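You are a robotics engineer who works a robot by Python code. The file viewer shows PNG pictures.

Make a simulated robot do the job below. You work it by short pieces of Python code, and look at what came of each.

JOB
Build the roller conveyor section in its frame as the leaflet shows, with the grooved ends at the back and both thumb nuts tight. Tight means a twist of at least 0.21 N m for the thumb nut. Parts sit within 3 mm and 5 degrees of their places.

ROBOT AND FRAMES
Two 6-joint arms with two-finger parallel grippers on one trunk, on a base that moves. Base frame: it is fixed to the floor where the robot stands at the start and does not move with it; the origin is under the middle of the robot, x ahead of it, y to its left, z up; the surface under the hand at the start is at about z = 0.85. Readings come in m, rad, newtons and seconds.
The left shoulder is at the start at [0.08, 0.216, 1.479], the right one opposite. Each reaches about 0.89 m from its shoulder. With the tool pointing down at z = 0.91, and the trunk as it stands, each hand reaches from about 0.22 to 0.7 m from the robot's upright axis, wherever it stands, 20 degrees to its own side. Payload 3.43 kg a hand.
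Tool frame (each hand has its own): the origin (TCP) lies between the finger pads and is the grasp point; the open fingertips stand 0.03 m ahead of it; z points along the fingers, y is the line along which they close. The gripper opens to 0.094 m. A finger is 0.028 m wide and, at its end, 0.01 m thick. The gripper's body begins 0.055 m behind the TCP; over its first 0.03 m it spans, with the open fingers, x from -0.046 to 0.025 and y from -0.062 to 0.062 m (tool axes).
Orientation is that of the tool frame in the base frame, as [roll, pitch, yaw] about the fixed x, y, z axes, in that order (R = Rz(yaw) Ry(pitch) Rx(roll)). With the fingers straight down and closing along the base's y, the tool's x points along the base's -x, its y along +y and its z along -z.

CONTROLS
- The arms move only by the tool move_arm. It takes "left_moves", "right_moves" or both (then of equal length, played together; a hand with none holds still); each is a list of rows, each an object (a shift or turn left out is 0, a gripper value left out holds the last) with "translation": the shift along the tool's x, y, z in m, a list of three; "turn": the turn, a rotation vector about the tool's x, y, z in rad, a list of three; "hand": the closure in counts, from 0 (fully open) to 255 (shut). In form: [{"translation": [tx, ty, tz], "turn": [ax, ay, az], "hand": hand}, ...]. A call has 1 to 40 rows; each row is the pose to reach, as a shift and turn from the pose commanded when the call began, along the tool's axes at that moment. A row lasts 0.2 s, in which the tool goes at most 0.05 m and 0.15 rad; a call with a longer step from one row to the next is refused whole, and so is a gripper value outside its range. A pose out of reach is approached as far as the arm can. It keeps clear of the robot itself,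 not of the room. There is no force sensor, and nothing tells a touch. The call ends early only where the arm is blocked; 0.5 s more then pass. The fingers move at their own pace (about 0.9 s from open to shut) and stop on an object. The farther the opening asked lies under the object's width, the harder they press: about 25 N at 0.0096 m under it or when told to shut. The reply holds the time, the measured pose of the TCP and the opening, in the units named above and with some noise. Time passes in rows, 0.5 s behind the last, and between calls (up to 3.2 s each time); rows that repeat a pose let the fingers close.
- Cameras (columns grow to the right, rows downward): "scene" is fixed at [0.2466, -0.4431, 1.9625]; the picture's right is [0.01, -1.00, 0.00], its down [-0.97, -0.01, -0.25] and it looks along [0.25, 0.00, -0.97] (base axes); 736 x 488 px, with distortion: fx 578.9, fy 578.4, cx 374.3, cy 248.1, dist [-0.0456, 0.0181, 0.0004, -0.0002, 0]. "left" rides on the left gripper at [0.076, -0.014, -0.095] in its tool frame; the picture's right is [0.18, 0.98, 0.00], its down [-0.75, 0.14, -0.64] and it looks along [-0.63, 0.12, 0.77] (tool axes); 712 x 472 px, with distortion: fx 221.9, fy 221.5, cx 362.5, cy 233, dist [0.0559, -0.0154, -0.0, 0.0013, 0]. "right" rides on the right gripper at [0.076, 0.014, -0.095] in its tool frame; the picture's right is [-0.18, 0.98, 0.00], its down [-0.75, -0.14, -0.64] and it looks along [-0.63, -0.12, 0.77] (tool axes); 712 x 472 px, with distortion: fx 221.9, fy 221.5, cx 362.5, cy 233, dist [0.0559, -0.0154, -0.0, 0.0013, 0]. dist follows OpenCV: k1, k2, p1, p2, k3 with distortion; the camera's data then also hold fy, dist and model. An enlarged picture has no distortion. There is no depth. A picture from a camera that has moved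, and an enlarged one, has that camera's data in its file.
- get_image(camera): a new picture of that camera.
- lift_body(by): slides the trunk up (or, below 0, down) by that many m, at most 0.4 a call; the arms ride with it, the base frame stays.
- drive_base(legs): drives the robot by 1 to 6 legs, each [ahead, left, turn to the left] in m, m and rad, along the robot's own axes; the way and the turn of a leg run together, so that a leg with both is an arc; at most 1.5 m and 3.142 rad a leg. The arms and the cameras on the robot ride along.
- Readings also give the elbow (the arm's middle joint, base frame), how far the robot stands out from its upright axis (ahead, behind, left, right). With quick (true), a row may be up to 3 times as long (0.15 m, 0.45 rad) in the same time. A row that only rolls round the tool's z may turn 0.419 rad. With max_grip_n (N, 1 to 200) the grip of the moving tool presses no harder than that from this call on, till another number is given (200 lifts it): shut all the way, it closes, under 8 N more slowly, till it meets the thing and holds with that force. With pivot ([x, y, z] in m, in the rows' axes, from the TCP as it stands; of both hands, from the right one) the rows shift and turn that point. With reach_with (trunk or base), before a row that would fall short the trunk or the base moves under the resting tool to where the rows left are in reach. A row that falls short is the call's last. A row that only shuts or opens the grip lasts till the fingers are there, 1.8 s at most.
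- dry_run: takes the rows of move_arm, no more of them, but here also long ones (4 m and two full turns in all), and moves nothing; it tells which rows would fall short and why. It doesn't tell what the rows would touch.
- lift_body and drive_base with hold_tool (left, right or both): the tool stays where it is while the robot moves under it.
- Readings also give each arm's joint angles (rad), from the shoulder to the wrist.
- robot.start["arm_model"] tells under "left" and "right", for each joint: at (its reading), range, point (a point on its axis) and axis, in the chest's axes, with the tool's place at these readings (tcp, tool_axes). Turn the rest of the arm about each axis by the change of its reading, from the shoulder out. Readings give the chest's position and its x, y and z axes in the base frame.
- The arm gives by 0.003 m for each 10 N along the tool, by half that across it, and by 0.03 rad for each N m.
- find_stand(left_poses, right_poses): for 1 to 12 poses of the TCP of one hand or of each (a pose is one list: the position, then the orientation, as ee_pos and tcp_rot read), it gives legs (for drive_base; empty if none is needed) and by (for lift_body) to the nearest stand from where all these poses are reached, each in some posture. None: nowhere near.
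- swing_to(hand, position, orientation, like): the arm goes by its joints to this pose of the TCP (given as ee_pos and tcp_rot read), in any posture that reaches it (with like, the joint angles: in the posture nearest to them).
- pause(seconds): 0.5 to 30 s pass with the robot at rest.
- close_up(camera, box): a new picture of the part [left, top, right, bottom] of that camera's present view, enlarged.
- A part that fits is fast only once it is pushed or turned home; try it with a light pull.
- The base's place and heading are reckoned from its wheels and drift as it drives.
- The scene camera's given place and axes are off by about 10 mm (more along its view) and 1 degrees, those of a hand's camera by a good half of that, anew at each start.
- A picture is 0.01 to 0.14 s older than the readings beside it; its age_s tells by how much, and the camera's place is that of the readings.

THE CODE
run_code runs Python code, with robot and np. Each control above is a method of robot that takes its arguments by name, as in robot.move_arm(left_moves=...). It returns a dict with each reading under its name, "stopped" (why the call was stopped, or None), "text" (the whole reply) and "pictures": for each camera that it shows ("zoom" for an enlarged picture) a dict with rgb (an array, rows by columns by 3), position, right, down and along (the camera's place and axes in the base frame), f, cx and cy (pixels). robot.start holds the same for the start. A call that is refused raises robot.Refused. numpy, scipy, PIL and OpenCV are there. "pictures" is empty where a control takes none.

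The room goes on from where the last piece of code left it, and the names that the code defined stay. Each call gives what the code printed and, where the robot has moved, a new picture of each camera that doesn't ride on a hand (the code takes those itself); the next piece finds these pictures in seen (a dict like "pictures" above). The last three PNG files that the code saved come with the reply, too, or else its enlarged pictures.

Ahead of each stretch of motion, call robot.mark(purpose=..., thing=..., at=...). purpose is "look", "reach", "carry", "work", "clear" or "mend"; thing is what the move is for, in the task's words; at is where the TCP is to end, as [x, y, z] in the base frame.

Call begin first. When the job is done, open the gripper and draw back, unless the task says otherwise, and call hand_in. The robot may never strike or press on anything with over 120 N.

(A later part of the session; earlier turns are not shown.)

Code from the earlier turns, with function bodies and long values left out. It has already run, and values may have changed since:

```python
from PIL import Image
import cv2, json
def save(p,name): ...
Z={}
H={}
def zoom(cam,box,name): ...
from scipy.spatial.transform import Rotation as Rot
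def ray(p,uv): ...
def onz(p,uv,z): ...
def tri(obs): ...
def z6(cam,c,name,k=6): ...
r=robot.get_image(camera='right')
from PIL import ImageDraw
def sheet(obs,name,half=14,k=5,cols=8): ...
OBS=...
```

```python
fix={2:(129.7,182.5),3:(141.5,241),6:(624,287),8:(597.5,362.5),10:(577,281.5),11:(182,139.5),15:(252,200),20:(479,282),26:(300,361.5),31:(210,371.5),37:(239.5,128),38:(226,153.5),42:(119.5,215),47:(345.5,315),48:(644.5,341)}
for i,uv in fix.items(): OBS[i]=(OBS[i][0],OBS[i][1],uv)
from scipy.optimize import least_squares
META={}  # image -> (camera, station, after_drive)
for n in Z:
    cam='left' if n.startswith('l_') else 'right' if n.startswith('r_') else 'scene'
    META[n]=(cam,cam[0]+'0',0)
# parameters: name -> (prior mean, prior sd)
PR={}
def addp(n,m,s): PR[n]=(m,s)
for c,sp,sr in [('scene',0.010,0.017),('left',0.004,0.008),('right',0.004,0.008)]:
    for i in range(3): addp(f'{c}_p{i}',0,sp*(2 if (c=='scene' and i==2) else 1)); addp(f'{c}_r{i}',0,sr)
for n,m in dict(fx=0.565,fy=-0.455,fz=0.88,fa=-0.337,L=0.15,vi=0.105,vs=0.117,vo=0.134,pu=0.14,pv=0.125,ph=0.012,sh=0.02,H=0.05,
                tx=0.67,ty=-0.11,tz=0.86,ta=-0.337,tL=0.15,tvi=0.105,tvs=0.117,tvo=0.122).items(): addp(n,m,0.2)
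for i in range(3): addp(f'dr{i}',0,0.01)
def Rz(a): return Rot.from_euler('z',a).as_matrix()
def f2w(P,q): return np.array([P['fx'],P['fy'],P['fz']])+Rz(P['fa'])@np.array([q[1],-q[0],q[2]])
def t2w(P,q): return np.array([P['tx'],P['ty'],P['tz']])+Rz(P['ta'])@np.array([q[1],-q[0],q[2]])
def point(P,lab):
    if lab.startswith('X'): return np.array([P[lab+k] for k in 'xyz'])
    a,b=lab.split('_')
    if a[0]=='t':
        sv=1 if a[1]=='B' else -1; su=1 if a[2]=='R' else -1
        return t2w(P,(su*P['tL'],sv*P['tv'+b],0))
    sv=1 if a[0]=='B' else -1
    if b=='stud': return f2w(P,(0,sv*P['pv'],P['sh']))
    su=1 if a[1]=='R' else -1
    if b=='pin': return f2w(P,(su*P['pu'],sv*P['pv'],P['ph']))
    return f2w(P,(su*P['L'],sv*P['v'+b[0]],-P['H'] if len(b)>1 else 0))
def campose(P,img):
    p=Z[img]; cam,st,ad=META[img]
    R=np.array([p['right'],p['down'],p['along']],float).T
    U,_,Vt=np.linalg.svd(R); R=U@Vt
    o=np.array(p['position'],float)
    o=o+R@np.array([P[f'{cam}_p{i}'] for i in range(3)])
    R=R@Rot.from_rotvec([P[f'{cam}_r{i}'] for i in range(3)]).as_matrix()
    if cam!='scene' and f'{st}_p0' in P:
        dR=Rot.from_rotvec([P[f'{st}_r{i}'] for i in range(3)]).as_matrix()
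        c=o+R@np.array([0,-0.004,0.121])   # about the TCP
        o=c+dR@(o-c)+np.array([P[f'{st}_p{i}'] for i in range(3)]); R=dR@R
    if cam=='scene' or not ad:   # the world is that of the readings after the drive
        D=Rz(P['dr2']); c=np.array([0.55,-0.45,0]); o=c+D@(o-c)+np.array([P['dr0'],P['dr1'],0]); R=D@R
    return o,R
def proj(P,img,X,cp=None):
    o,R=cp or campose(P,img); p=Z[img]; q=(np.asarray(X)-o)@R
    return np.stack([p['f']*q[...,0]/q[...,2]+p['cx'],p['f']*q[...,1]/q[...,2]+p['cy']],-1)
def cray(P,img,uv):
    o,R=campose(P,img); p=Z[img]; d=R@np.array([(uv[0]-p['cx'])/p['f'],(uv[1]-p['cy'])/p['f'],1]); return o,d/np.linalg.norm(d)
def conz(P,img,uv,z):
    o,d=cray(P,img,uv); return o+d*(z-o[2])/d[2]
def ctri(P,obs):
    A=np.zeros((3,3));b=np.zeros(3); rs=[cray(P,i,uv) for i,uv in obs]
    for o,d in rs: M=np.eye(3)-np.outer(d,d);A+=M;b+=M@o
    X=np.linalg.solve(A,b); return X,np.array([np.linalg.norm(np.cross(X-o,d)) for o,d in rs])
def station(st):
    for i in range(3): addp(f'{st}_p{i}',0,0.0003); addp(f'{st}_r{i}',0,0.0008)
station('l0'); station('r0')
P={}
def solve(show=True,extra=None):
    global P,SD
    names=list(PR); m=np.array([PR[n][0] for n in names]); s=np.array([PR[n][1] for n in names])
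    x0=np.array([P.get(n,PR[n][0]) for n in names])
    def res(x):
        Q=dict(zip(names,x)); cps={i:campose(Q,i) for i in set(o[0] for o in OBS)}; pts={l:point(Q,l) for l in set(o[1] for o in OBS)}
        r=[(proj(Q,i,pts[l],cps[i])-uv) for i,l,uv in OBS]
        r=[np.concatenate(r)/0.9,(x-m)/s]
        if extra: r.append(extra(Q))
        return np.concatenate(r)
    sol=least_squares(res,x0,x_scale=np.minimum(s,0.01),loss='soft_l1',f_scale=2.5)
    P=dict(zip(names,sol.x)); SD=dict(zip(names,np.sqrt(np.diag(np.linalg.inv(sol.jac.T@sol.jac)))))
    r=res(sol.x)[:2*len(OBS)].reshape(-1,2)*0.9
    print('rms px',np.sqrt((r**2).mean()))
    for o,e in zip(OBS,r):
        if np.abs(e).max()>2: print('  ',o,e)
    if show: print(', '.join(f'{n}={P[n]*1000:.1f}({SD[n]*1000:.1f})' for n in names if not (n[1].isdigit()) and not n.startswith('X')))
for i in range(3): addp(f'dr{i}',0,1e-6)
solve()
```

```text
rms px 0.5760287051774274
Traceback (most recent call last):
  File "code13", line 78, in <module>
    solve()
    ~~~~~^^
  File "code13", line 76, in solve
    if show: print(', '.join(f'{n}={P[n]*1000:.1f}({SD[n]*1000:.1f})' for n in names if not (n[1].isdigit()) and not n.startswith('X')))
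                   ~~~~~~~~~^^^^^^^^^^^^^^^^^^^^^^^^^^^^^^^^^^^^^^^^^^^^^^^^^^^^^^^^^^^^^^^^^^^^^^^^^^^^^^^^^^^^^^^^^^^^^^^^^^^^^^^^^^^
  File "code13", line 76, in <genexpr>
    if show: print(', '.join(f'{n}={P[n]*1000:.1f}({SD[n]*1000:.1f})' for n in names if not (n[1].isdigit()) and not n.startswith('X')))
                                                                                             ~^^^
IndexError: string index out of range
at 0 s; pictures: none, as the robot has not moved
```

```python
def showP(): print(', '.join(f'{n}={P[n]*1000:.1f}({SD[n]*1000:.1f})' for n in PR if not n[1:2].isdigit() and not n.startswith('X')))
showP()
def w2f(X,Q=None):
    Q=Q or P; q=(np.asarray(X)-np.array([Q['fx'],Q['fy'],Q['fz']]))@Rz(Q['fa']); return np.stack([-q[...,1],q[...,0],q[...,2]],-1)
def w2t(X,Q=None):
    Q=Q or P; q=(np.asarray(X)-np.array([Q['tx'],Q['ty'],Q['tz']]))@Rz(Q['ta']); return np.stack([-q[...,1],q[...,0],q[...,2]],-1)
print('slots (top of chamfer, at seam)')
for im,uv in [('s_BL',(232,186)),('s_BL',(264,198)),('s_BL',(390,241)),('s_BL',(424,253)),('s_BL',(550,296)),('s_BL',(584,308)),('s_BR',(315,233)),('s_BR',(349,246)),('s_BR',(479,290)),('s_BR',(513,302))]:
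    print(w2f(conz(P,im,uv,P['fz']))*1000)
print('tray axle ends')
for im,uv in [('s_TBL',(338,164)),('s_TBL',(482,213)),('s_TBL',(627,264)),('s_TB',(391,195)),('s_TB',(541,246)),('s_TFL',(235,237)),('s_TFL',(385,292)),('s_TFL',(537,347)),('s_TF',(332,274)),('s_TF',(491,333))]:
    print(w2t(conz(P,im,uv,P['tz']-0.002))*1000)
for lab,ob in [('b1n',[('bars',(267,353)),('r_bars',(292,90))]),('b1m',[('bars',(297,194)),('r_bars',(459,319))]),('b1f',[('bars',(326,44)),('r_bars',(553,451))]),
   ('nut1',[('nuts',(144,238)),('r_bars',(311,264))]),('nut2',[('nuts',(513,214)),('r_bars',(145,304))]),
   ('leafBR',[('leaf',(481,476)),('r_leaf',(293,39))])]:
    X,e=ctri(P,ob); print(lab,X,w2f(X)*1000,e*1000)
print('robot in frame',w2f(np.zeros(3)))
```

```text
scene_p0=-5.6(4.3), scene_r0=-7.5(1.7), scene_p1=0.7(3.4), scene_r1=-6.9(2.3), scene_p2=10.1(10.0), scene_r2=9.6(5.3), left_p0=1.3(3.5), left_r0=-1.6(2.7), left_p1=0.1(3.2), left_r1=-3.7(4.1), left_p2=-0.3(3.0), left_r2=-1.7(4.4), right_p0=-2.1(3.5), right_r0=5.2(3.9), right_p1=0.7(3.1), right_r1=-7.6(5.3), right_p2=0.5(2.9), right_r2=-8.1(4.7), fx=546.3(3.5), fy=-441.4(3.9), fz=912.9(4.1), fa=-352.9(5.4), L=148.3(1.8), vi=101.2(1.2), vs=111.6(1.3), vo=128.5(1.5), pu=133.6(1.6), pv=120.3(1.4), ph=11.7(0.2), sh=17.0(0.6), H=51.2(0.7), tx=660.4(4.3), ty=-103.7(3.5), tz=882.4(4.3), ta=-353.1(5.4), tL=148.5(1.8), tvi=101.2(1.2), tvs=112.0(1.3), tvo=117.7(1.4), dr0=0.0(0.0), dr1=-0.0(0.0), dr2=0.0(0.0)
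slots (top of chamfer, at seam)
[-116.3789  111.6941    0.    ]
[-105.0651  111.3618    0.    ]
[-61.2492 111.4431   0.    ]
[-49.4321 111.3358   0.    ]
[ -6.0155 111.4168   0.    ]
[  5.6927 111.31     0.    ]
[ 49.347  111.5471   0.    ]
[ 61.0696 111.118    0.    ]
[105.0512 111.319    0.    ]
[116.5536 111.2132   0.    ]
tray axle ends
[-111.1009  111.8948   -2.    ]
[-55.8762 112.1477  -2.    ]
[ -0.4893 111.8256  -2.    ]
[ 54.9412 111.8273  -2.    ]
[110.5317 112.0996  -2.    ]
[-109.9899 -110.9412   -2.    ]
[ -54.8067 -110.9929   -2.    ]
[   0.5016 -110.8161   -2.    ]
[  55.8518 -111.5029   -2.    ]
[ 112.5628 -111.7692   -2.    ]
b1n [ 0.3344 -0.6723  0.8781] [ 289.9325 -119.0445  -34.8327] [0.0193 0.0193]
b1m [ 0.4642 -0.7044  0.8772] [275.0973  13.9109 -35.7313] [0.2906 0.2906]
b1f [ 0.594  -0.7368  0.8772] [260.7012 146.8378 -35.6978] [0.5094 0.5094]
nut1 [ 0.4166 -0.7555  0.874 ] [339.5189 -13.0823 -38.9451] [0.2323 0.2323]
nut2 [ 0.424  -0.8701  0.8757] [444.5207  33.4534 -37.2332] [0.2994 0.2994]
leafBR [ 0.5657 -0.9388  0.8608] [460.0574 190.1567 -52.1623] [0.6108 0.6108]
robot in frame [-0.2254 -0.6652 -0.9129]
at 0 s; pictures: none, as the robot has not moved
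```

```python
zt=0.861
BL=w2f(conz(P,'leaf',(47,328),zt)); BR=w2f(conz(P,'leaf',(481,476),zt)); print(BL,BR)
for uv,u in [((139,28),BL[0]),((680,196),BR[0])]:
    for z in [0.95,1.0,1.05,1.1]: print(w2f(conz(P,'leaf',uv,z)),end=' ')
    print()
print('edge',w2f(conz(P,'s_FL',(0,432),zt)),w2f(conz(P,'s_FL',(150,485),zt)),w2f(conz(P,'bars',(100,412),zt)))
p=zoom('right',[180,0,560,150],'r_floor'); META['r_floor']=('right','r0',0)
th=P['fa']
tgt=f2w(P,(-0.04,-0.46,0))[:2]; print(tgt,th)
def pose_for(u,v,z,rel=0):
    X=f2w(P,(u,v,0)); return [float(X[0]),float(X[1]),z,np.pi,0,float(np.pi+th+rel)]
print(robot.find_stand(left_poses=[pose_for(-0.47,-0.01,0.89),pose_for(-0.245,-0.01,0.98),pose_for(0.112,0,0.92)],right_poses=[pose_for(0,0.122,0.94),pose_for(0,-0.122,0.99),pose_for(0.45,0.035,0.88)])['text'])
```

```text
[ 0.0452  0.1907 -0.0519] [ 0.4604  0.1896 -0.0519]
[0.0333 0.4601 0.0371] [0.0366 0.4232 0.0871] [0.0399 0.3862 0.1371] [0.0432 0.3493 0.1871] 
[0.5317 0.4613 0.0371] [0.5101 0.4243 0.0871] [0.4886 0.3873 0.1371] [0.467  0.3502 0.1871] 
edge [-0.195  -0.2089 -0.0519] [-0.143  -0.208  -0.0519] [ 0.1807 -0.2082 -0.0519]
[ 0.1284 -0.2449] -0.35290000891055984
legs: [[0.225, -0.3, 0.0], [0.0, 0.0, -0.262]]
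by: 0.0
at 0 s; pictures: scene, r_floor.png
```

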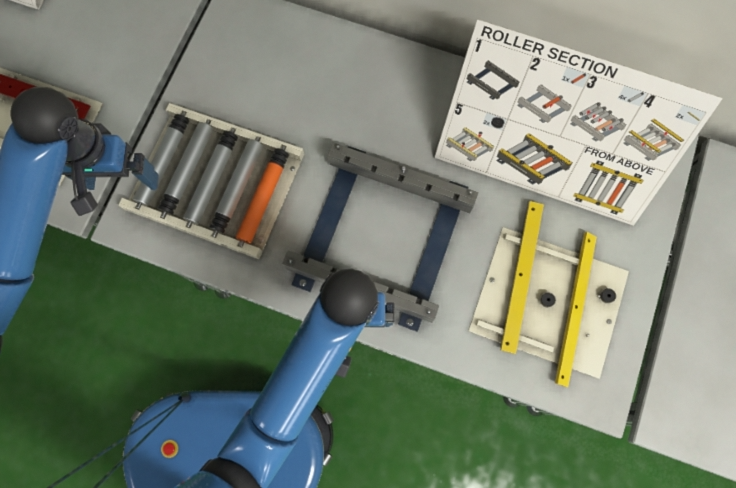

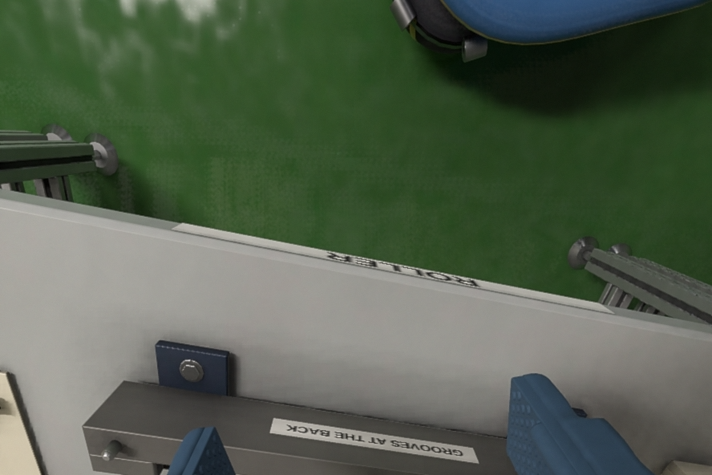

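```python
for uv in [(103,154),(583,253)]: print('foot',w2f(conz(P,'r_floor',uv,0.01)))
for uv in [(520,43),(475,55),(430,45),(400,15),(700,5)]: print('base',conz(P,'r_floor',uv,0.25)[:2],conz(P,'r_floor',uv,0.1)[:2])
AM=robot.start['arm_model']
def fk(side,q):
    m=AM[side]; T=np.eye(4)
    for i in range(7):
        ax=np.array(m['axis'][i]); 
        if np.linalg.norm(ax)<0.5: continue
        R=Rot.from_rotvec(ax/np.linalg.norm(ax)*(q[i]-m['at'][i])).as_matrix(); p=np.array(m['point'][i])
        A=np.eye(4);A[:3,:3]=R;A[:3,3]=p-R@p; T=T@A
    return T[:3,:3]@np.array(m['tcp'])+T[:3,3], T[:3,:3]@np.array(m['tool_axes']).T
def ik(side,p,R,q0=None):
    m=AM[side]; idx=[0,1,3,4,5,6]; q=np.array(q0 if q0 is not None else m['at'],float)
    def f(x):
        q[idx]=x; pp,RR=fk(side,q); return np.r_[pp-p,0.2*Rot.from_matrix(RR@R.T).as_rotvec()]
    s=least_squares(f,q[idx].copy()); q[idx]=s.x
    rg=np.array(m['range']); marg=np.minimum(q-rg[:,0],rg[:,1]-q)[idx].min()
    return q.copy(),np.abs(s.fun).max(),marg
Rd=np.diag([-1.,1,-1])
u0,v0=-0.04,-0.46
for side,lst in [('left',[(-0.47,-0.01,0.89),(-0.47,-0.01,0.98),(-0.245,-0.01,0.89),(-0.245,-0.01,0.99),(0.112,0,0.92),(0.112,0,0.98)]),('right',[(0,0.122,0.94),(0,0.122,0.99),(0,-0.122,0.94),(0,-0.122,1.0),(0.45,0.035,0.88),(0.45,0.035,0.98),(0.278,0.014,0.89)])]:
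    for u,v,z in lst:
        print(side,(u,v,z),*ik(side,np.array([v-v0,-(u-u0),z-1.4777]),Rd))
```

```text
foot [ 0.5151 -0.1507 -0.9029]
foot [-0.5098 -0.1505 -0.9029]
base [ 0.2364 -0.1424] [ 0.2266 -0.0986]
base [ 0.2369 -0.2024] [ 0.2272 -0.1692]
base [ 0.2158 -0.2627] [ 0.2024 -0.2403]
base [ 0.1807 -0.3002] [ 0.161  -0.2844]
base [0.244  0.0856] [0.2355 0.1699]
left (-0.47, -0.01, 0.89) [ 0.5247  0.2051  0.      1.3699 -0.0001 -1.5752 -0.5246] 4.679580944966233e-09 0.43196070630988226
left (-0.47, -0.01, 0.98) [ 0.5246  0.2123  0.      1.6427 -0.0001 -1.8552 -0.5247] 1.1958453116633905e-08 0.1519047509141329
left (-0.245, -0.01, 0.89) [-0.0289  0.0399  0.      1.577   0.     -1.6172  0.0289] 3.732986142424011e-12 0.38993350285267425
left (-0.245, -0.01, 0.99) [-0.0289  0.0635  0.      1.8645  0.     -1.9283  0.0289] 1.218636302979803e-12 0.07881119754492305
left (0.112, 0, 0.92) [-0.7686  0.5285  0.      0.9735  0.0002 -1.5023  0.7686] 1.4727108421652702e-13 0.5048086179331885
left (0.112, 0, 0.98) [-0.7686  0.5103  0.      1.1925  0.0002 -1.7032  0.7686] 1.926996062717734e-09 0.30397388089484556
right (0, 0.122, 0.94) [-0.3362  0.5283  0.      1.0372  0.0002 -1.5658  0.3362] 1.5375478668033793e-11 0.44136637398160716
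right (0, 0.122, 0.99) [-0.3362  0.5213  0.      1.2057  0.0002 -1.7272  0.3362] 7.933653733971369e-13 0.27995112587044835
right (0, -0.122, 0.94) [-0.597  -0.1181  0.      1.9031  0.0003 -1.7851  0.5971] 7.675227120529371e-11 0.22203395180261087
right (0, -0.122, 1.0) [-0.597  -0.0858  0.      2.0622  0.0003 -1.9766  0.5971] 9.973927239670388e-11 0.03049010953669473
right (0.45, 0.035, 0.88) [ 0.5841  0.4422  0.      0.9874  0.0001 -1.4299 -0.5841] 8.758819836085507e-09 0.5772349930356837
right (0.45, 0.035, 0.98) [ 0.5841  0.4118  0.      1.351   0.0001 -1.7631 -0.584 ] 2.2569057733790032e-11 0.24405485291326046
right (0.278, 0.014, 0.89) [ 0.2543  0.145   0.      1.4487  0.0001 -1.5939 -0.2543] 5.248640411181782e-10 0.41319333897000465
at 0 s; pictures: none, as the robot has not moved
```

```python
def zz(cam,c,name,k=6,st=None,ad=0):
    p=z6(cam,c,name,k); META[name]=(cam,st or cam[0]+'0',ad); return p
zz('scene',(562,232),'s_b_far'); zz('scene',(537,362),'s_b_near'); zz('scene',(550,292),'s_b_mid')
```

```text
at 0 s; pictures: s_b_far.png, s_b_near.png, s_b_mid.png
```

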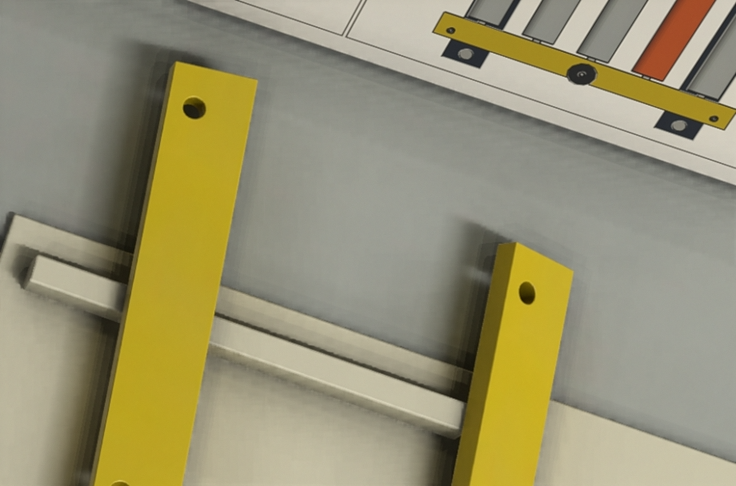

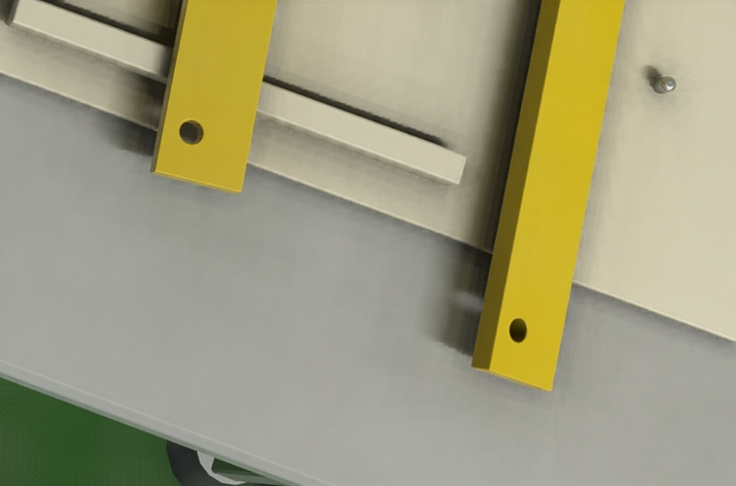

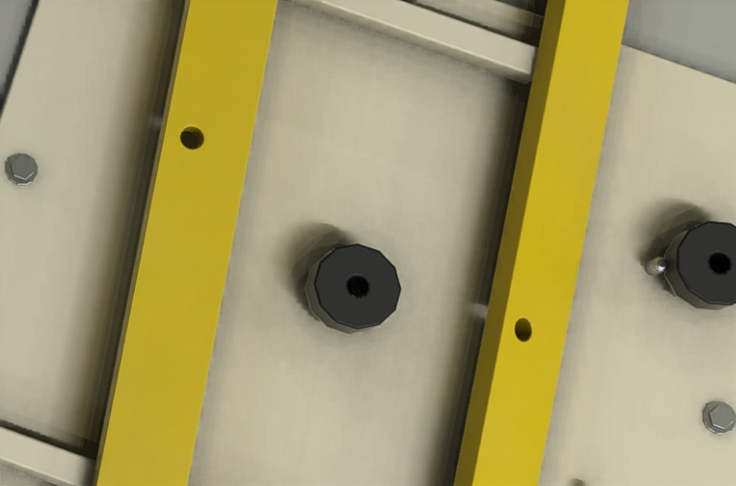

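```python
zz('right',(60,170),'r_b_near',6); zz('right',(70,240),'r_nuts',6); zz('right',(160,285),'r_b_far',6)
```

```text
at 0 s; pictures: r_b_near.png, r_nuts.png, r_b_far.png
```

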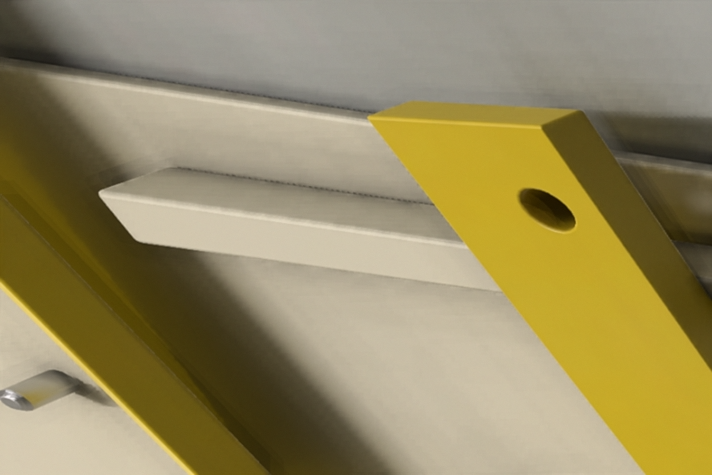

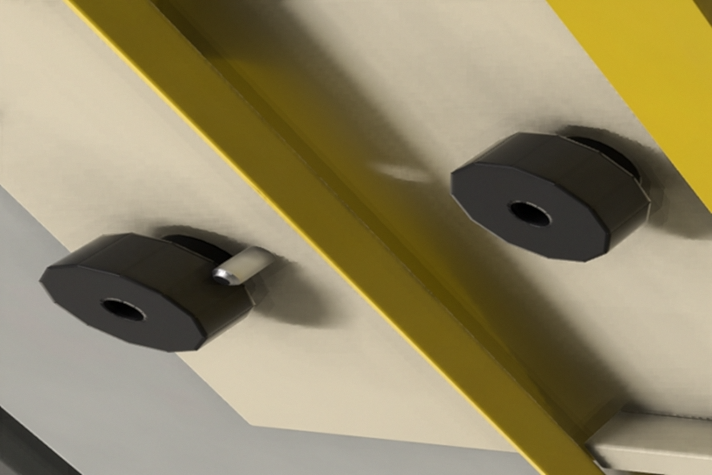

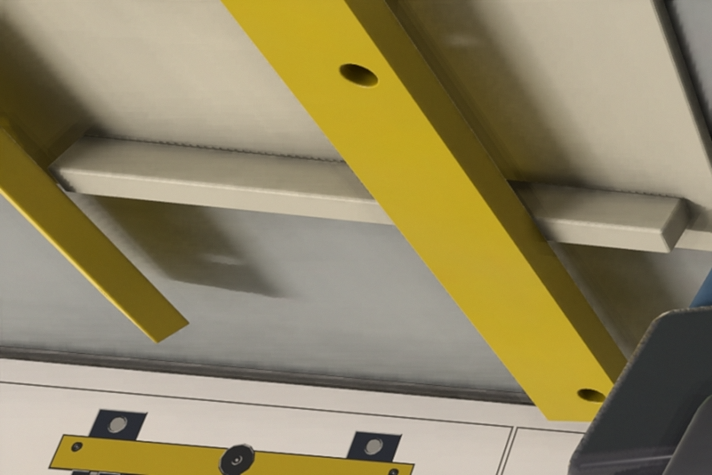

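```python
st=robot.start
x0,y0,h0=st['robot x, y, heading']
dth=th-h0; d=Rz(-h0)[:2,:2]@(tgt-np.array([x0,y0]))
V=np.array([[np.sin(dth)/dth,-(1-np.cos(dth))/dth],[(1-np.cos(dth))/dth,np.sin(dth)/dth]])
leg=np.linalg.solve(V,d); print(leg,dth)
robot.mark(purpose='reach',thing='orange roller',at=[float(v) for v in t2w(P,(0.111,0,0.015))])
r=robot.drive_base(legs=[[float(leg[0]),float(leg[1]),float(dth)]]); print(r['text']); LAST=r
for c in ['left','right']:
    p=robot.get_image(camera=c)['pictures'][c]; H[c+'1']=p; save(p,c+'1.png')
```

```text
[ 0.1728 -0.2196] -0.35190000891055984
time_s: 2.4
left_ee_pos: [0.6667, -0.4623, 1.0997]
left_tcp_rot: [-3.14, 0.002, 2.788]
left_finger_gap: 0.0942
left_joint angles: [-0.438, 0.641, 0.0, 1.344, 0.0, -1.984, 0.438]
left_elbow: [0.4501, -0.247, 1.2107]
right_ee_pos: [0.3348, -0.7487, 1.0008]
right_tcp_rot: [-3.141, 0.002, 2.788]
right_finger_gap: 0.0939
right_joint angles: [0.576, -0.003, 0.0, 1.97, 0.0, -1.969, -0.576]
right_elbow: [0.1495, -0.5047, 1.1151]
trunk travel left (down, up): [-0.81, 0.03]
robot x, y, heading: [0.1281, -0.2446, -0.354]
stands out: [0.63, 0.385, 0.33, 0.463]
chest position: [0.1298, -0.2431, 1.4791]
chest axes: [[0.9379, -0.3468, 0.0011], [0.3468, 0.9379, -0.0015], [-0.0005, 0.0018, 1.0]]
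at 2 s; pictures: scene, left1.png, right1.png
```

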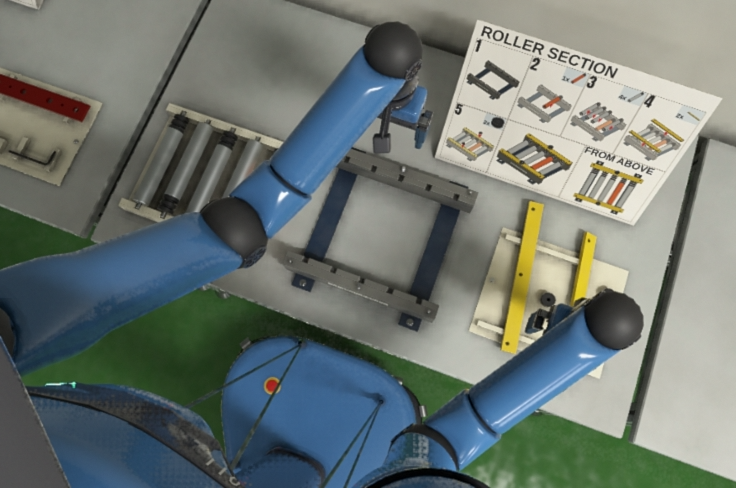

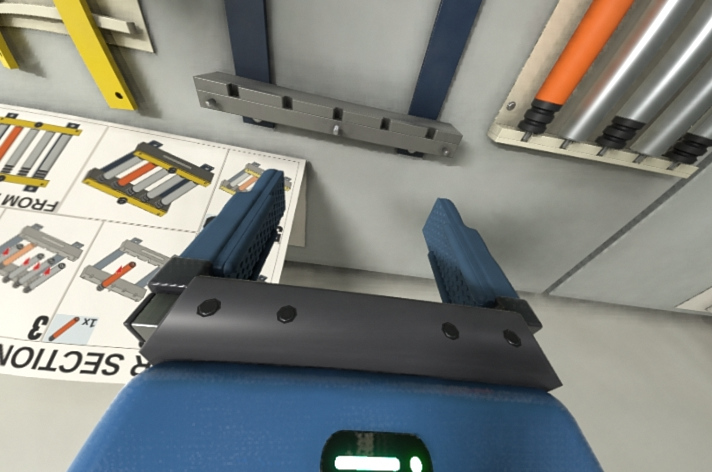

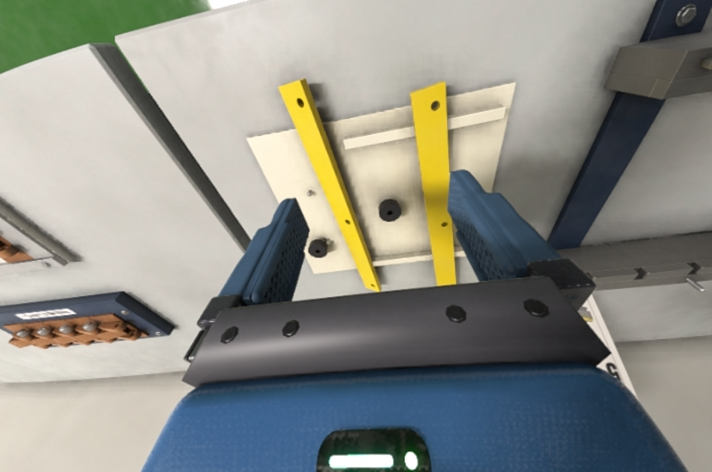

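```python
for c,n in [((235,95),'l1_BR'),((420,138),'l1_BL'),((530,130),'l1_T1')]:
    p=zz('left',c,n,6,'l1',1); print(p['position'],p['along'])
print(H['left1']['position'],H['left1']['along'])
station('l1'); station('r1')
```

```text
[ 0.5894 -0.4477  1.1929] [ 0.6325 -0.1085 -0.7669]
[ 0.5894 -0.4477  1.1929] [ 0.6325 -0.1085 -0.7669]
[ 0.5894 -0.4477  1.1929] [ 0.6325 -0.1085 -0.7669]
[ 0.5894 -0.4477  1.1929] [ 0.6325 -0.1085 -0.7669]
at 2 s; pictures: l1_BR.png, l1_BL.png, l1_T1.png
```

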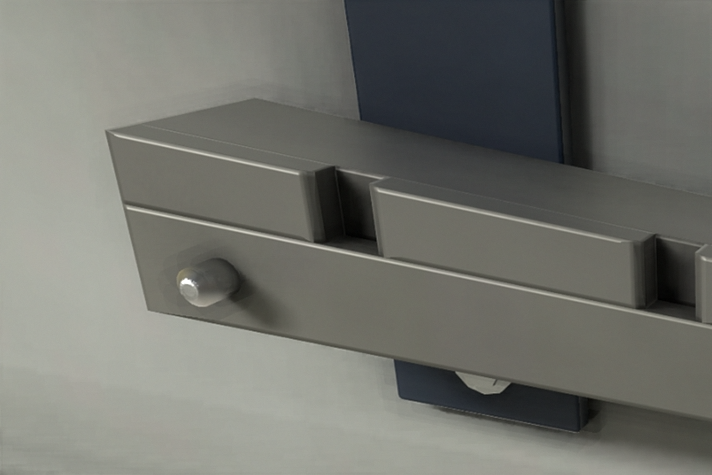

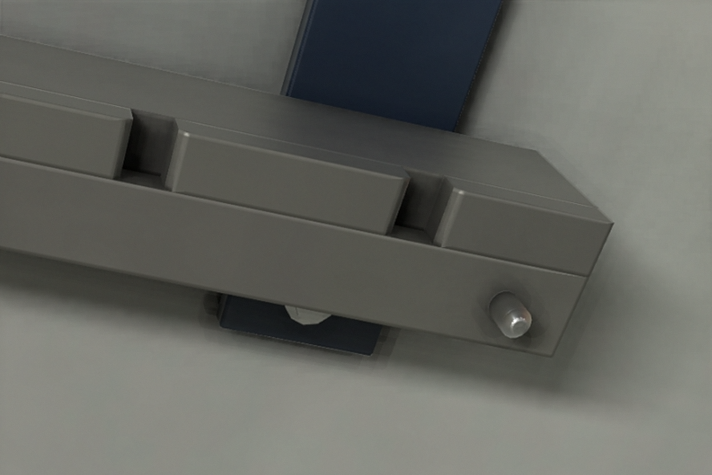

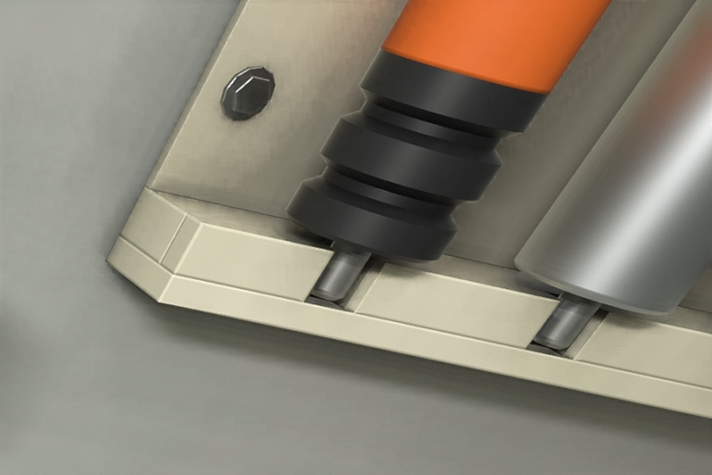

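```python
for c,n in [((335,120),'l1_BM'),((655,150),'l1_T2'),((110,85),'l1_b')]:
    p=zz('left',c,n,6,'l1',1); print(p['position'],p['along'])
```

```text
[ 0.5894 -0.4477  1.1929] [ 0.6325 -0.1085 -0.7669]
[ 0.5894 -0.4477  1.1929] [ 0.6325 -0.1085 -0.7669]
[ 0.5894 -0.4477  1.1929] [ 0.6325 -0.1085 -0.7669]
at 2 s; pictures: l1_BM.png, l1_T2.png, l1_b.png
```

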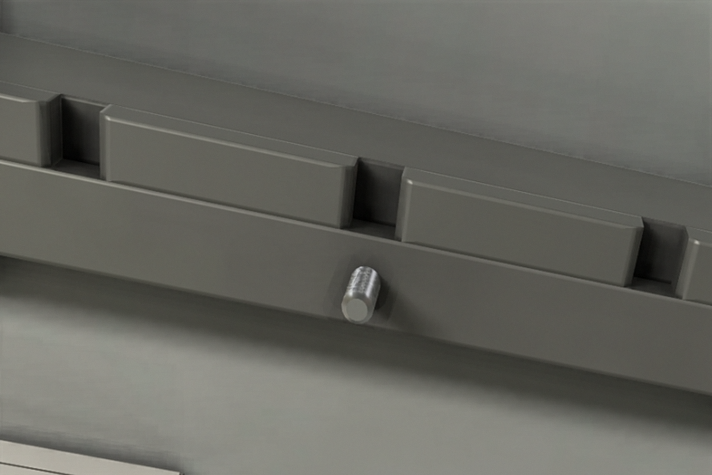

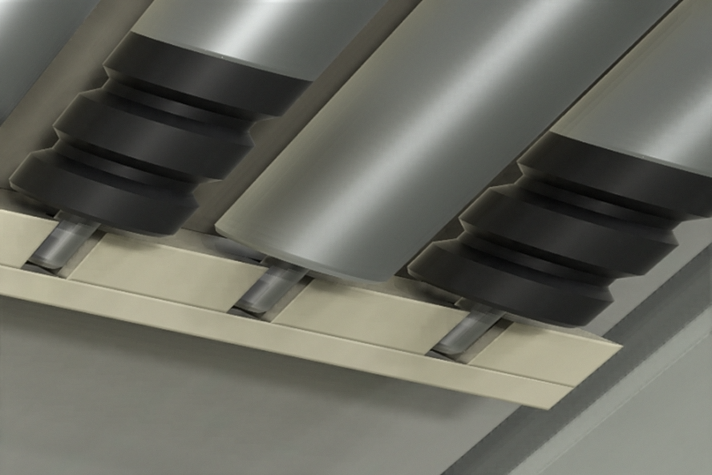

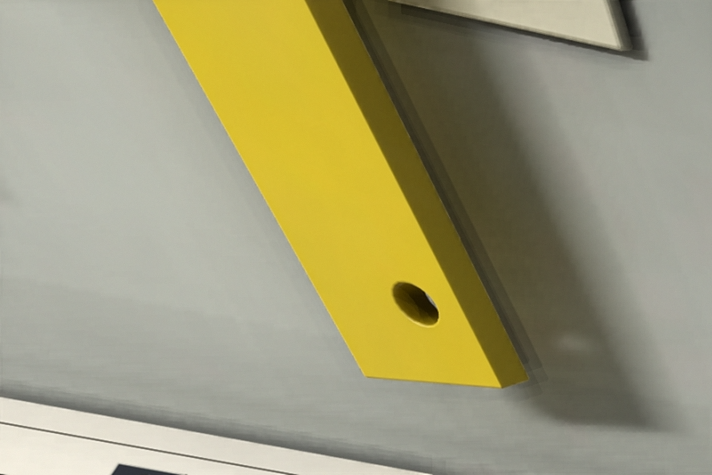

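```python
for c,n,k in [((365,105),'r1_near',3.6),((380,240),'r1_mid',4),((650,60),'r1_FR',5)]:
    p=zz('right',c,n,k,'r1',1); print(p['position'],p['along'])
```

```text
[ 0.2672 -0.7076  1.097 ] [ 0.5507 -0.3308 -0.7665]
[ 0.2672 -0.7076  1.097 ] [ 0.5507 -0.3308 -0.7665]
[ 0.2672 -0.7076  1.097 ] [ 0.5507 -0.3308 -0.7665]
at 2 s; pictures: r1_near.png, r1_mid.png, r1_FR.png
```

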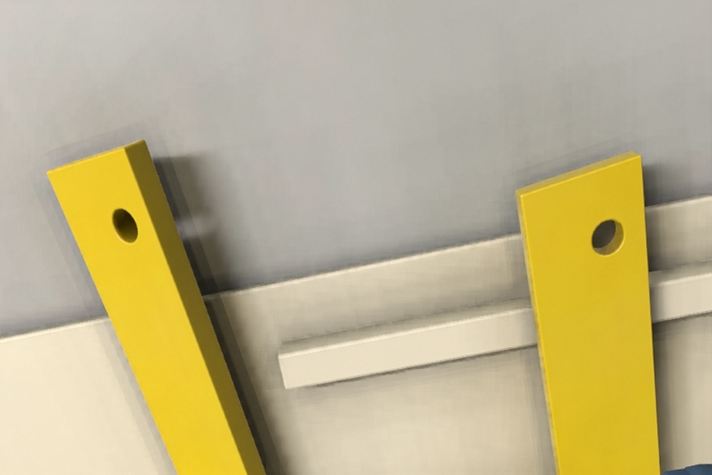

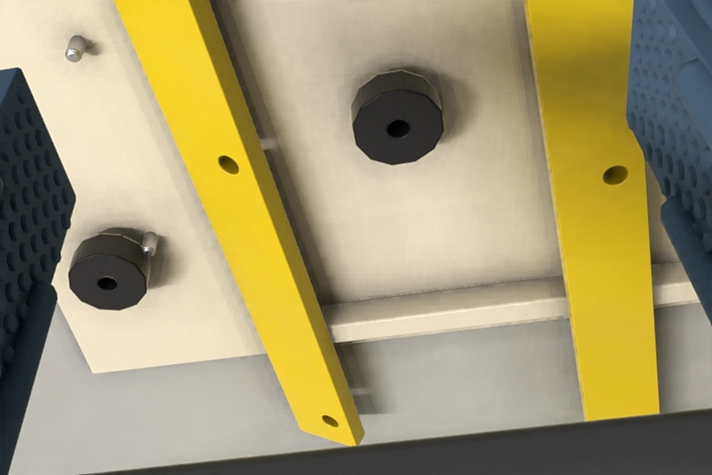

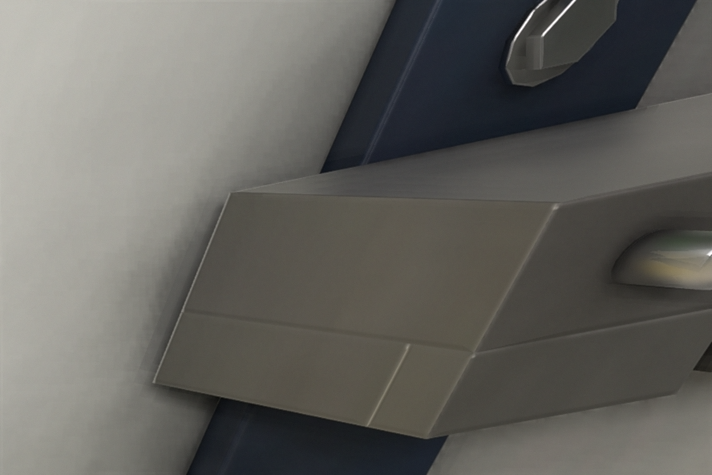

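```python
NEW=[('l1_BR','BR_i',(106,130)),('l1_BR','BR_s',(124,206)),('l1_BR','BR_o',(149,310)),('l1_BR','BR_ib',(255,98)),('l1_BR','BR_pin',(187,290)),
('l1_BL','BL_i',(613,223)),('l1_BL','BL_s',(588,276)),('l1_BL','BL_o',(552,356)),('l1_BL','BL_ib',(537,150)),('l1_BL','BL_pin',(520,326)),('l1_BM','B_stud',(356,310)),
('l1_T1','tBR_i',(200,222)),('l1_T1','tBR_s',(173,274)),('l1_T1','tBR_o',(159,302)),('l1_T2','tBL_i',(622,346)),('l1_T2','tBL_s',(575,386)),('l1_T2','tBL_o',(548,409)),
('l1_b','b1_hF',(415,303)),('l1_b','b1_FR',(366,377)),('l1_b','b1_FL',(501,388)),('l1_b','b1_FLb',(528,379)),
('r1_near','b1_hN',(607,237)),('r1_near','b1_NL',(641,154)),('r1_near','b1_NR',(521,196)),('r1_near','b2_hN',(125,225)),('r1_near','b2_NR',(47,173)),('r1_near','b2_NL',(124,148)),('r1_near','b2_NLb',(144,140)),
('r1_mid','b1_hM',(615,175)),('r1_mid','b2_hM',(228,164)),('r1_mid','b2_hF',(330,421)),('r1_mid','b2_FL',(357,446)),('r1_mid','b2_FR',(302,430)),('r1_mid','Xn1',(398,128)),('r1_mid','Xn2',(107,283)),('r1_mid','Xp1',(72,56)),('r1_mid','Xp2',(149,250)),
('r1_FR','FR_o',(556,205)),('r1_FR','FR_s',(474,353)),('r1_FR','FR_i',(427,438)),('r1_FR','FR_ob',(229,192)),('r1_FR','FR_ib',(153,383)),
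('s_b_far','b1_hF',(194,107)),('s_b_far','b1_FL',(176,62)),('s_b_far','b1_FR',(257,80)),('s_b_far','b2_hF',(527,293)),('s_b_far','b2_FL',(516,241)),('s_b_far','b2_FR',(574,270)),
('s_b_near','b1_hN',(191,132)),('s_b_near','b1_NL',(157,172)),('s_b_near','b1_NR',(242,192)),('s_b_near','b2_hN',(518,330)),('s_b_near','b2_NL',(489,369)),('s_b_near','b2_NR',(552,391)),('s_b_near','b2_NLb',(472,366)),('s_b_near','Xp1',(670,85)),
('s_b_mid','b1_hM',(192,137)),('s_b_mid','b2_hM',(523,329)),('s_b_mid','Xn1',(358,286)),('s_b_mid','Xn2',(720,263)),
('r_b_near','b1_hN',(547,210)),('r_b_near','b1_NR',(368,118)),('r_b_near','b1_NL',(543,126)),('r_b_near','b1_NLb',(582,111)),('r_b_near','Xp1',(11,403)),
('r_nuts','Xn1',(529,214)),('r_nuts','Xn2',(124,309)),('r_nuts','Xp2',(220,280)),('r_b_far','b1_hM',(358,75)),('r_b_far','b1_hF',(591,395)),('r_b_far','b2_FL',(157,343)),('r_b_far','b2_FLb',(189,324))]
sheet(NEW,'sheet.png',cols=9,half=12)
```

```text
at 2 s; pictures: sheet.png
```

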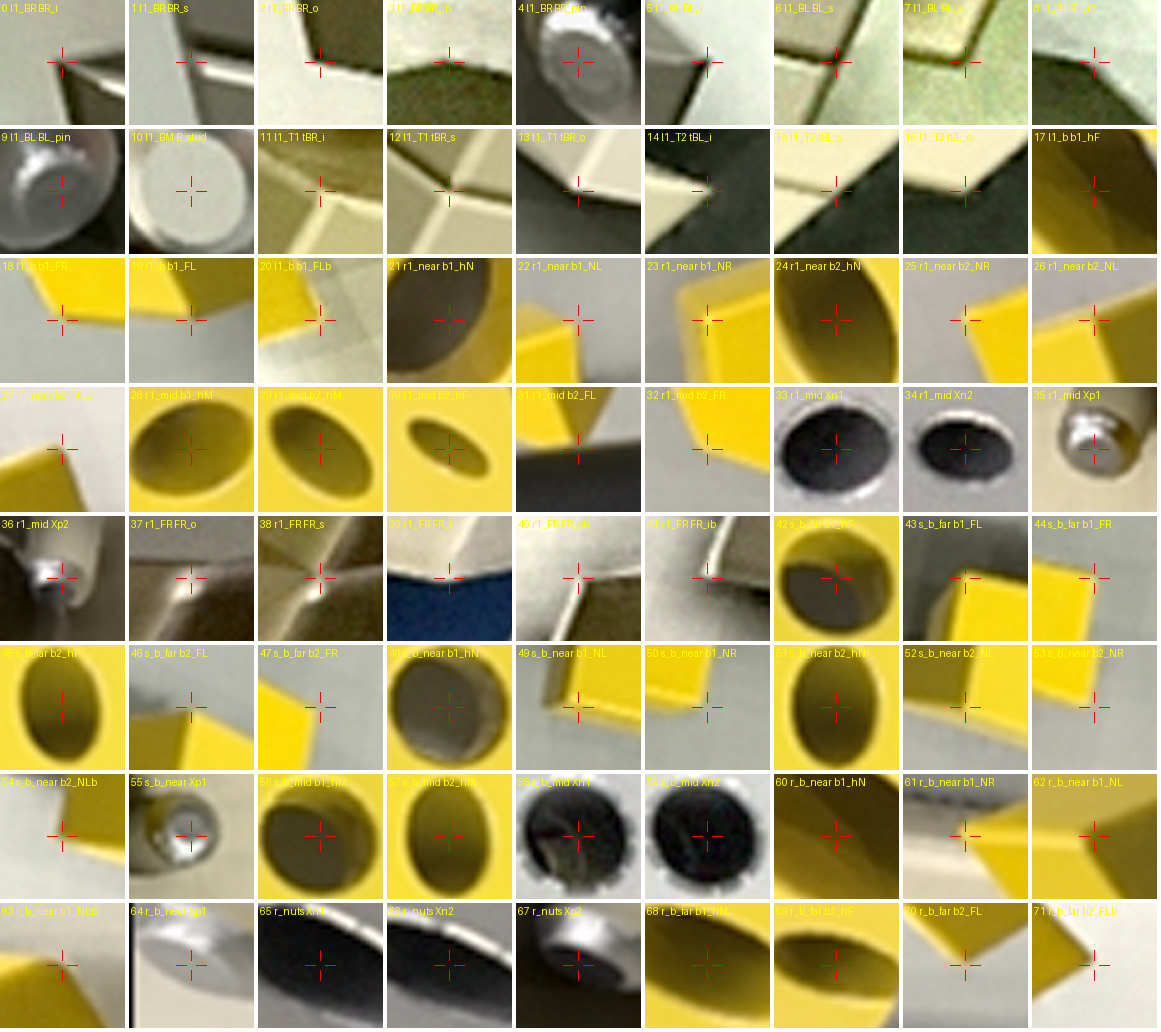

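```python
def adj(L,d):
    L=list(L)
    for i,e in d.items():
        L[i]=None if e is None else (L[i][0],L[i][1],(L[i][2][0]+e[0],L[i][2][1]+e[1]))
    return [l for l in L if l]
OBS+=adj(NEW,{0:(-1,0),2:(-1,0),4:(0.3,0.5),9:(-0.5,0.5),10:(1,0),22:(-0.5,1),23:(-1,-0.5),26:(0,0.5),27:(-0.5,-0.5),31:(-0.5,0),32:(-0.5,0.5),36:(-1,1.5),37:(0,-1.5),38:(0,-1.5),41:(-1,0),42:(0,0.5),43:(-1,-1),44:(0,-1),45:(-0.3,0),47:(-1,0),49:(-1,0),50:(-1,-1),51:(-0.3,0),52:(0,-1),53:(-0.5,-1),55:(-0.3,-0.7),56:(0,0.5),58:(-0.7,0),59:(-0.5,0),61:(-1,0),62:(-1.5,1),63:(0,-0.5),64:(1,-0.5),67:(1,0),70:(-0.5,-0.5),71:(0,-1)})
for n,m in dict(bL=0.15,bo=0.0085,bi=0.0195,bt=0.008,bh=0.135).items(): addp(n,m,0.05)
for b,X,a,ro in [('b1',(0.464,-0.704,0.877),-0.243,0),('b2',(0.40,-0.81,0.875),-0.19,0.5)]:
    for k,m in zip(['x','y','z','ro','pi','ya'],[*X,ro,0,a]): addp(b+k,m,0.5)
for l,X in dict(Xn1=(0.4166,-0.7555,0.874),Xn2=(0.424,-0.87,0.875),Xp1=(0.36,-0.83,0.87),Xp2=(0.424,-0.85,0.87)).items():
    for k,m in zip('xyz',X): addp(l+k,m,0.2)
point0=point
def barT(P,b): return np.array([P[b+k] for k in 'xyz']),Rot.from_euler('xyz',[P[b+'ro'],P[b+'pi'],P[b+'ya']]).as_matrix()
def barlocal(P,s):   # x along to the far end, y to the left (outer side), z up
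    if s[0]=='h': return np.array([{'N':-1,'M':0,'F':1}[s[1]]*P['bh'],0,0])
    return np.array([(1 if s[0]=='F' else -1)*P['bL'],P['bo'] if s[1]=='L' else -P['bi'],-P['bt'] if len(s)>2 else 0])
def point(P,lab):
    if lab[0]=='b':
        b,s=lab.split('_'); o,R=barT(P,b); return o+R@barlocal(P,s)
    return point0(P,lab)
addp('dr0',0,0.004);addp('dr1',0,0.004);addp('dr2',0,0.006)
solve(False); showP()
def showS(): 
    for st in sorted(set(n.split('_')[0] for n in PR if n[1:2].isdigit() and '_' in n)):
        print(st,np.array([P[f'{st}_{k}{i}'] for k in 'pr' for i in range(3)])*1000)
showS()
for b in ['b1','b2']: print(b,[round(P[b+k],4) for k in ['x','y','z','ro','pi','ya']])
```

```text
rms px 0.6335914663676162
   ('s_BL', 'BL_ib', (141.5, 241)) [0.9519 2.0135]
   ('s_FR', 'FR_o', (513, 326)) [-0.2232  2.0852]
scene_p0=-4.1(3.5), scene_r0=-8.9(1.4), scene_p1=-0.9(3.2), scene_r1=-6.6(1.6), scene_p2=1.3(7.3), scene_r2=10.5(4.6), left_p0=2.9(3.3), left_r0=-3.6(1.6), left_p1=0.8(3.1), left_r1=-2.9(3.1), left_p2=-0.3(2.9), left_r2=-0.4(3.6), right_p0=-3.4(3.1), right_r0=5.0(1.3), right_p1=-0.8(2.8), right_r1=-7.4(3.2), right_p2=0.2(2.8), right_r2=-5.5(3.7), fx=546.2(3.1), fy=-446.3(3.2), fz=910.1(3.5), fa=-358.3(4.7), L=149.9(1.3), vi=102.1(0.9), vs=113.0(0.9), vo=129.9(1.1), pu=135.1(1.1), pv=121.6(1.0), ph=12.0(0.2), sh=17.7(0.3), H=52.1(0.5), tx=663.2(4.3), ty=-105.7(5.1), tz=879.3(3.7), ta=-358.6(4.7), tL=150.1(1.3), tvi=102.2(0.9), tvs=113.0(1.0), tvo=119.0(1.0), dr0=-1.2(1.9), dr1=-3.0(3.1), dr2=-4.3(0.8), bL=149.8(1.3), bo=8.9(0.1), bi=18.5(0.2), bt=7.5(0.1), bh=135.1(1.1)
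l0 [ 0.0905  0.0737 -0.087   0.0561  0.0265  0.1863]
l1 [-0.1057 -0.0222  0.0911 -0.1023 -0.0313 -0.2105]
r0 [-0.0981 -0.094   0.3479 -0.0938  0.3259 -0.1254]
r1 [ 0.1127  0.0386 -0.3533 -0.0648 -0.2589  0.132 ]
b1 [np.float64(0.4618), np.float64(-0.7121), np.float64(0.874), np.float64(-0.0056), np.float64(0.0023), np.float64(-0.2463)]
b2 [np.float64(0.3992), np.float64(-0.8152), np.float64(0.8702), np.float64(0.5031), np.float64(-0.0), np.float64(-0.2706)]
at 2 s; pictures: none, as the robot has not moved
```

```python
zz('left',(268,205),'l1_f1',6,'l1',1); zz('left',(445,235),'l1_f2',6,'l1',1); zz('left',(350,320),'l1_body',1.55,'l1',1)
```

```text
at 2 s; pictures: l1_f1.png, l1_f2.png, l1_body.png
```

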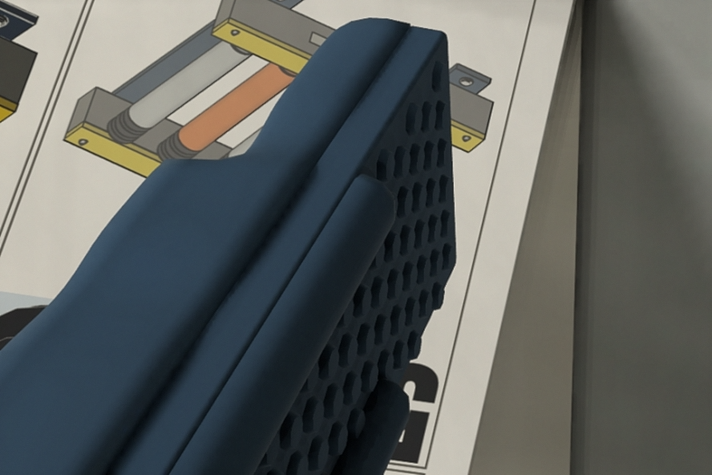

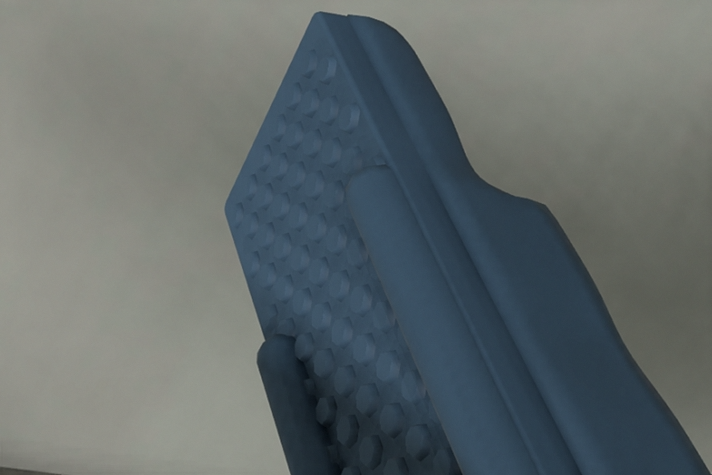

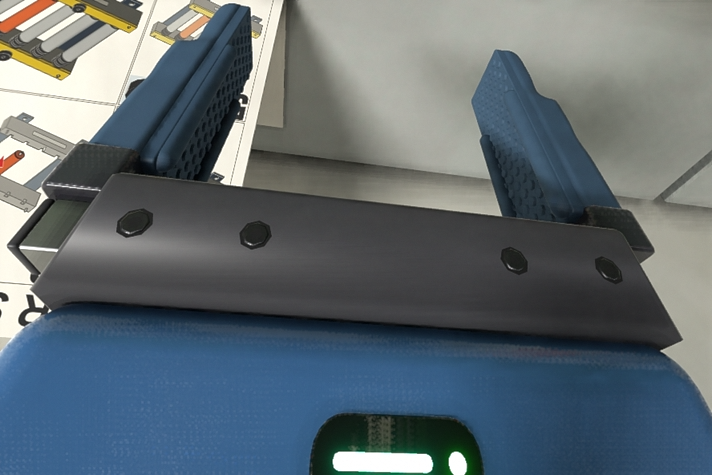

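```python
zz('right',(285,235),'r1_f1',6,'r1',1); zz('right',(465,205),'r1_f2',6,'r1',1)
FO=[('l1_f1','g_nm',(446,32)),('l1_f1','g_fm',(456,266)),('l1_f2','g_np',(317,12)),('l1_f2','g_fp',(224,209))]
sheet(FO,'sheet.png',half=20,k=5)
```

```text
at 2 s; pictures: r1_f1.png, r1_f2.png, sheet.png
```

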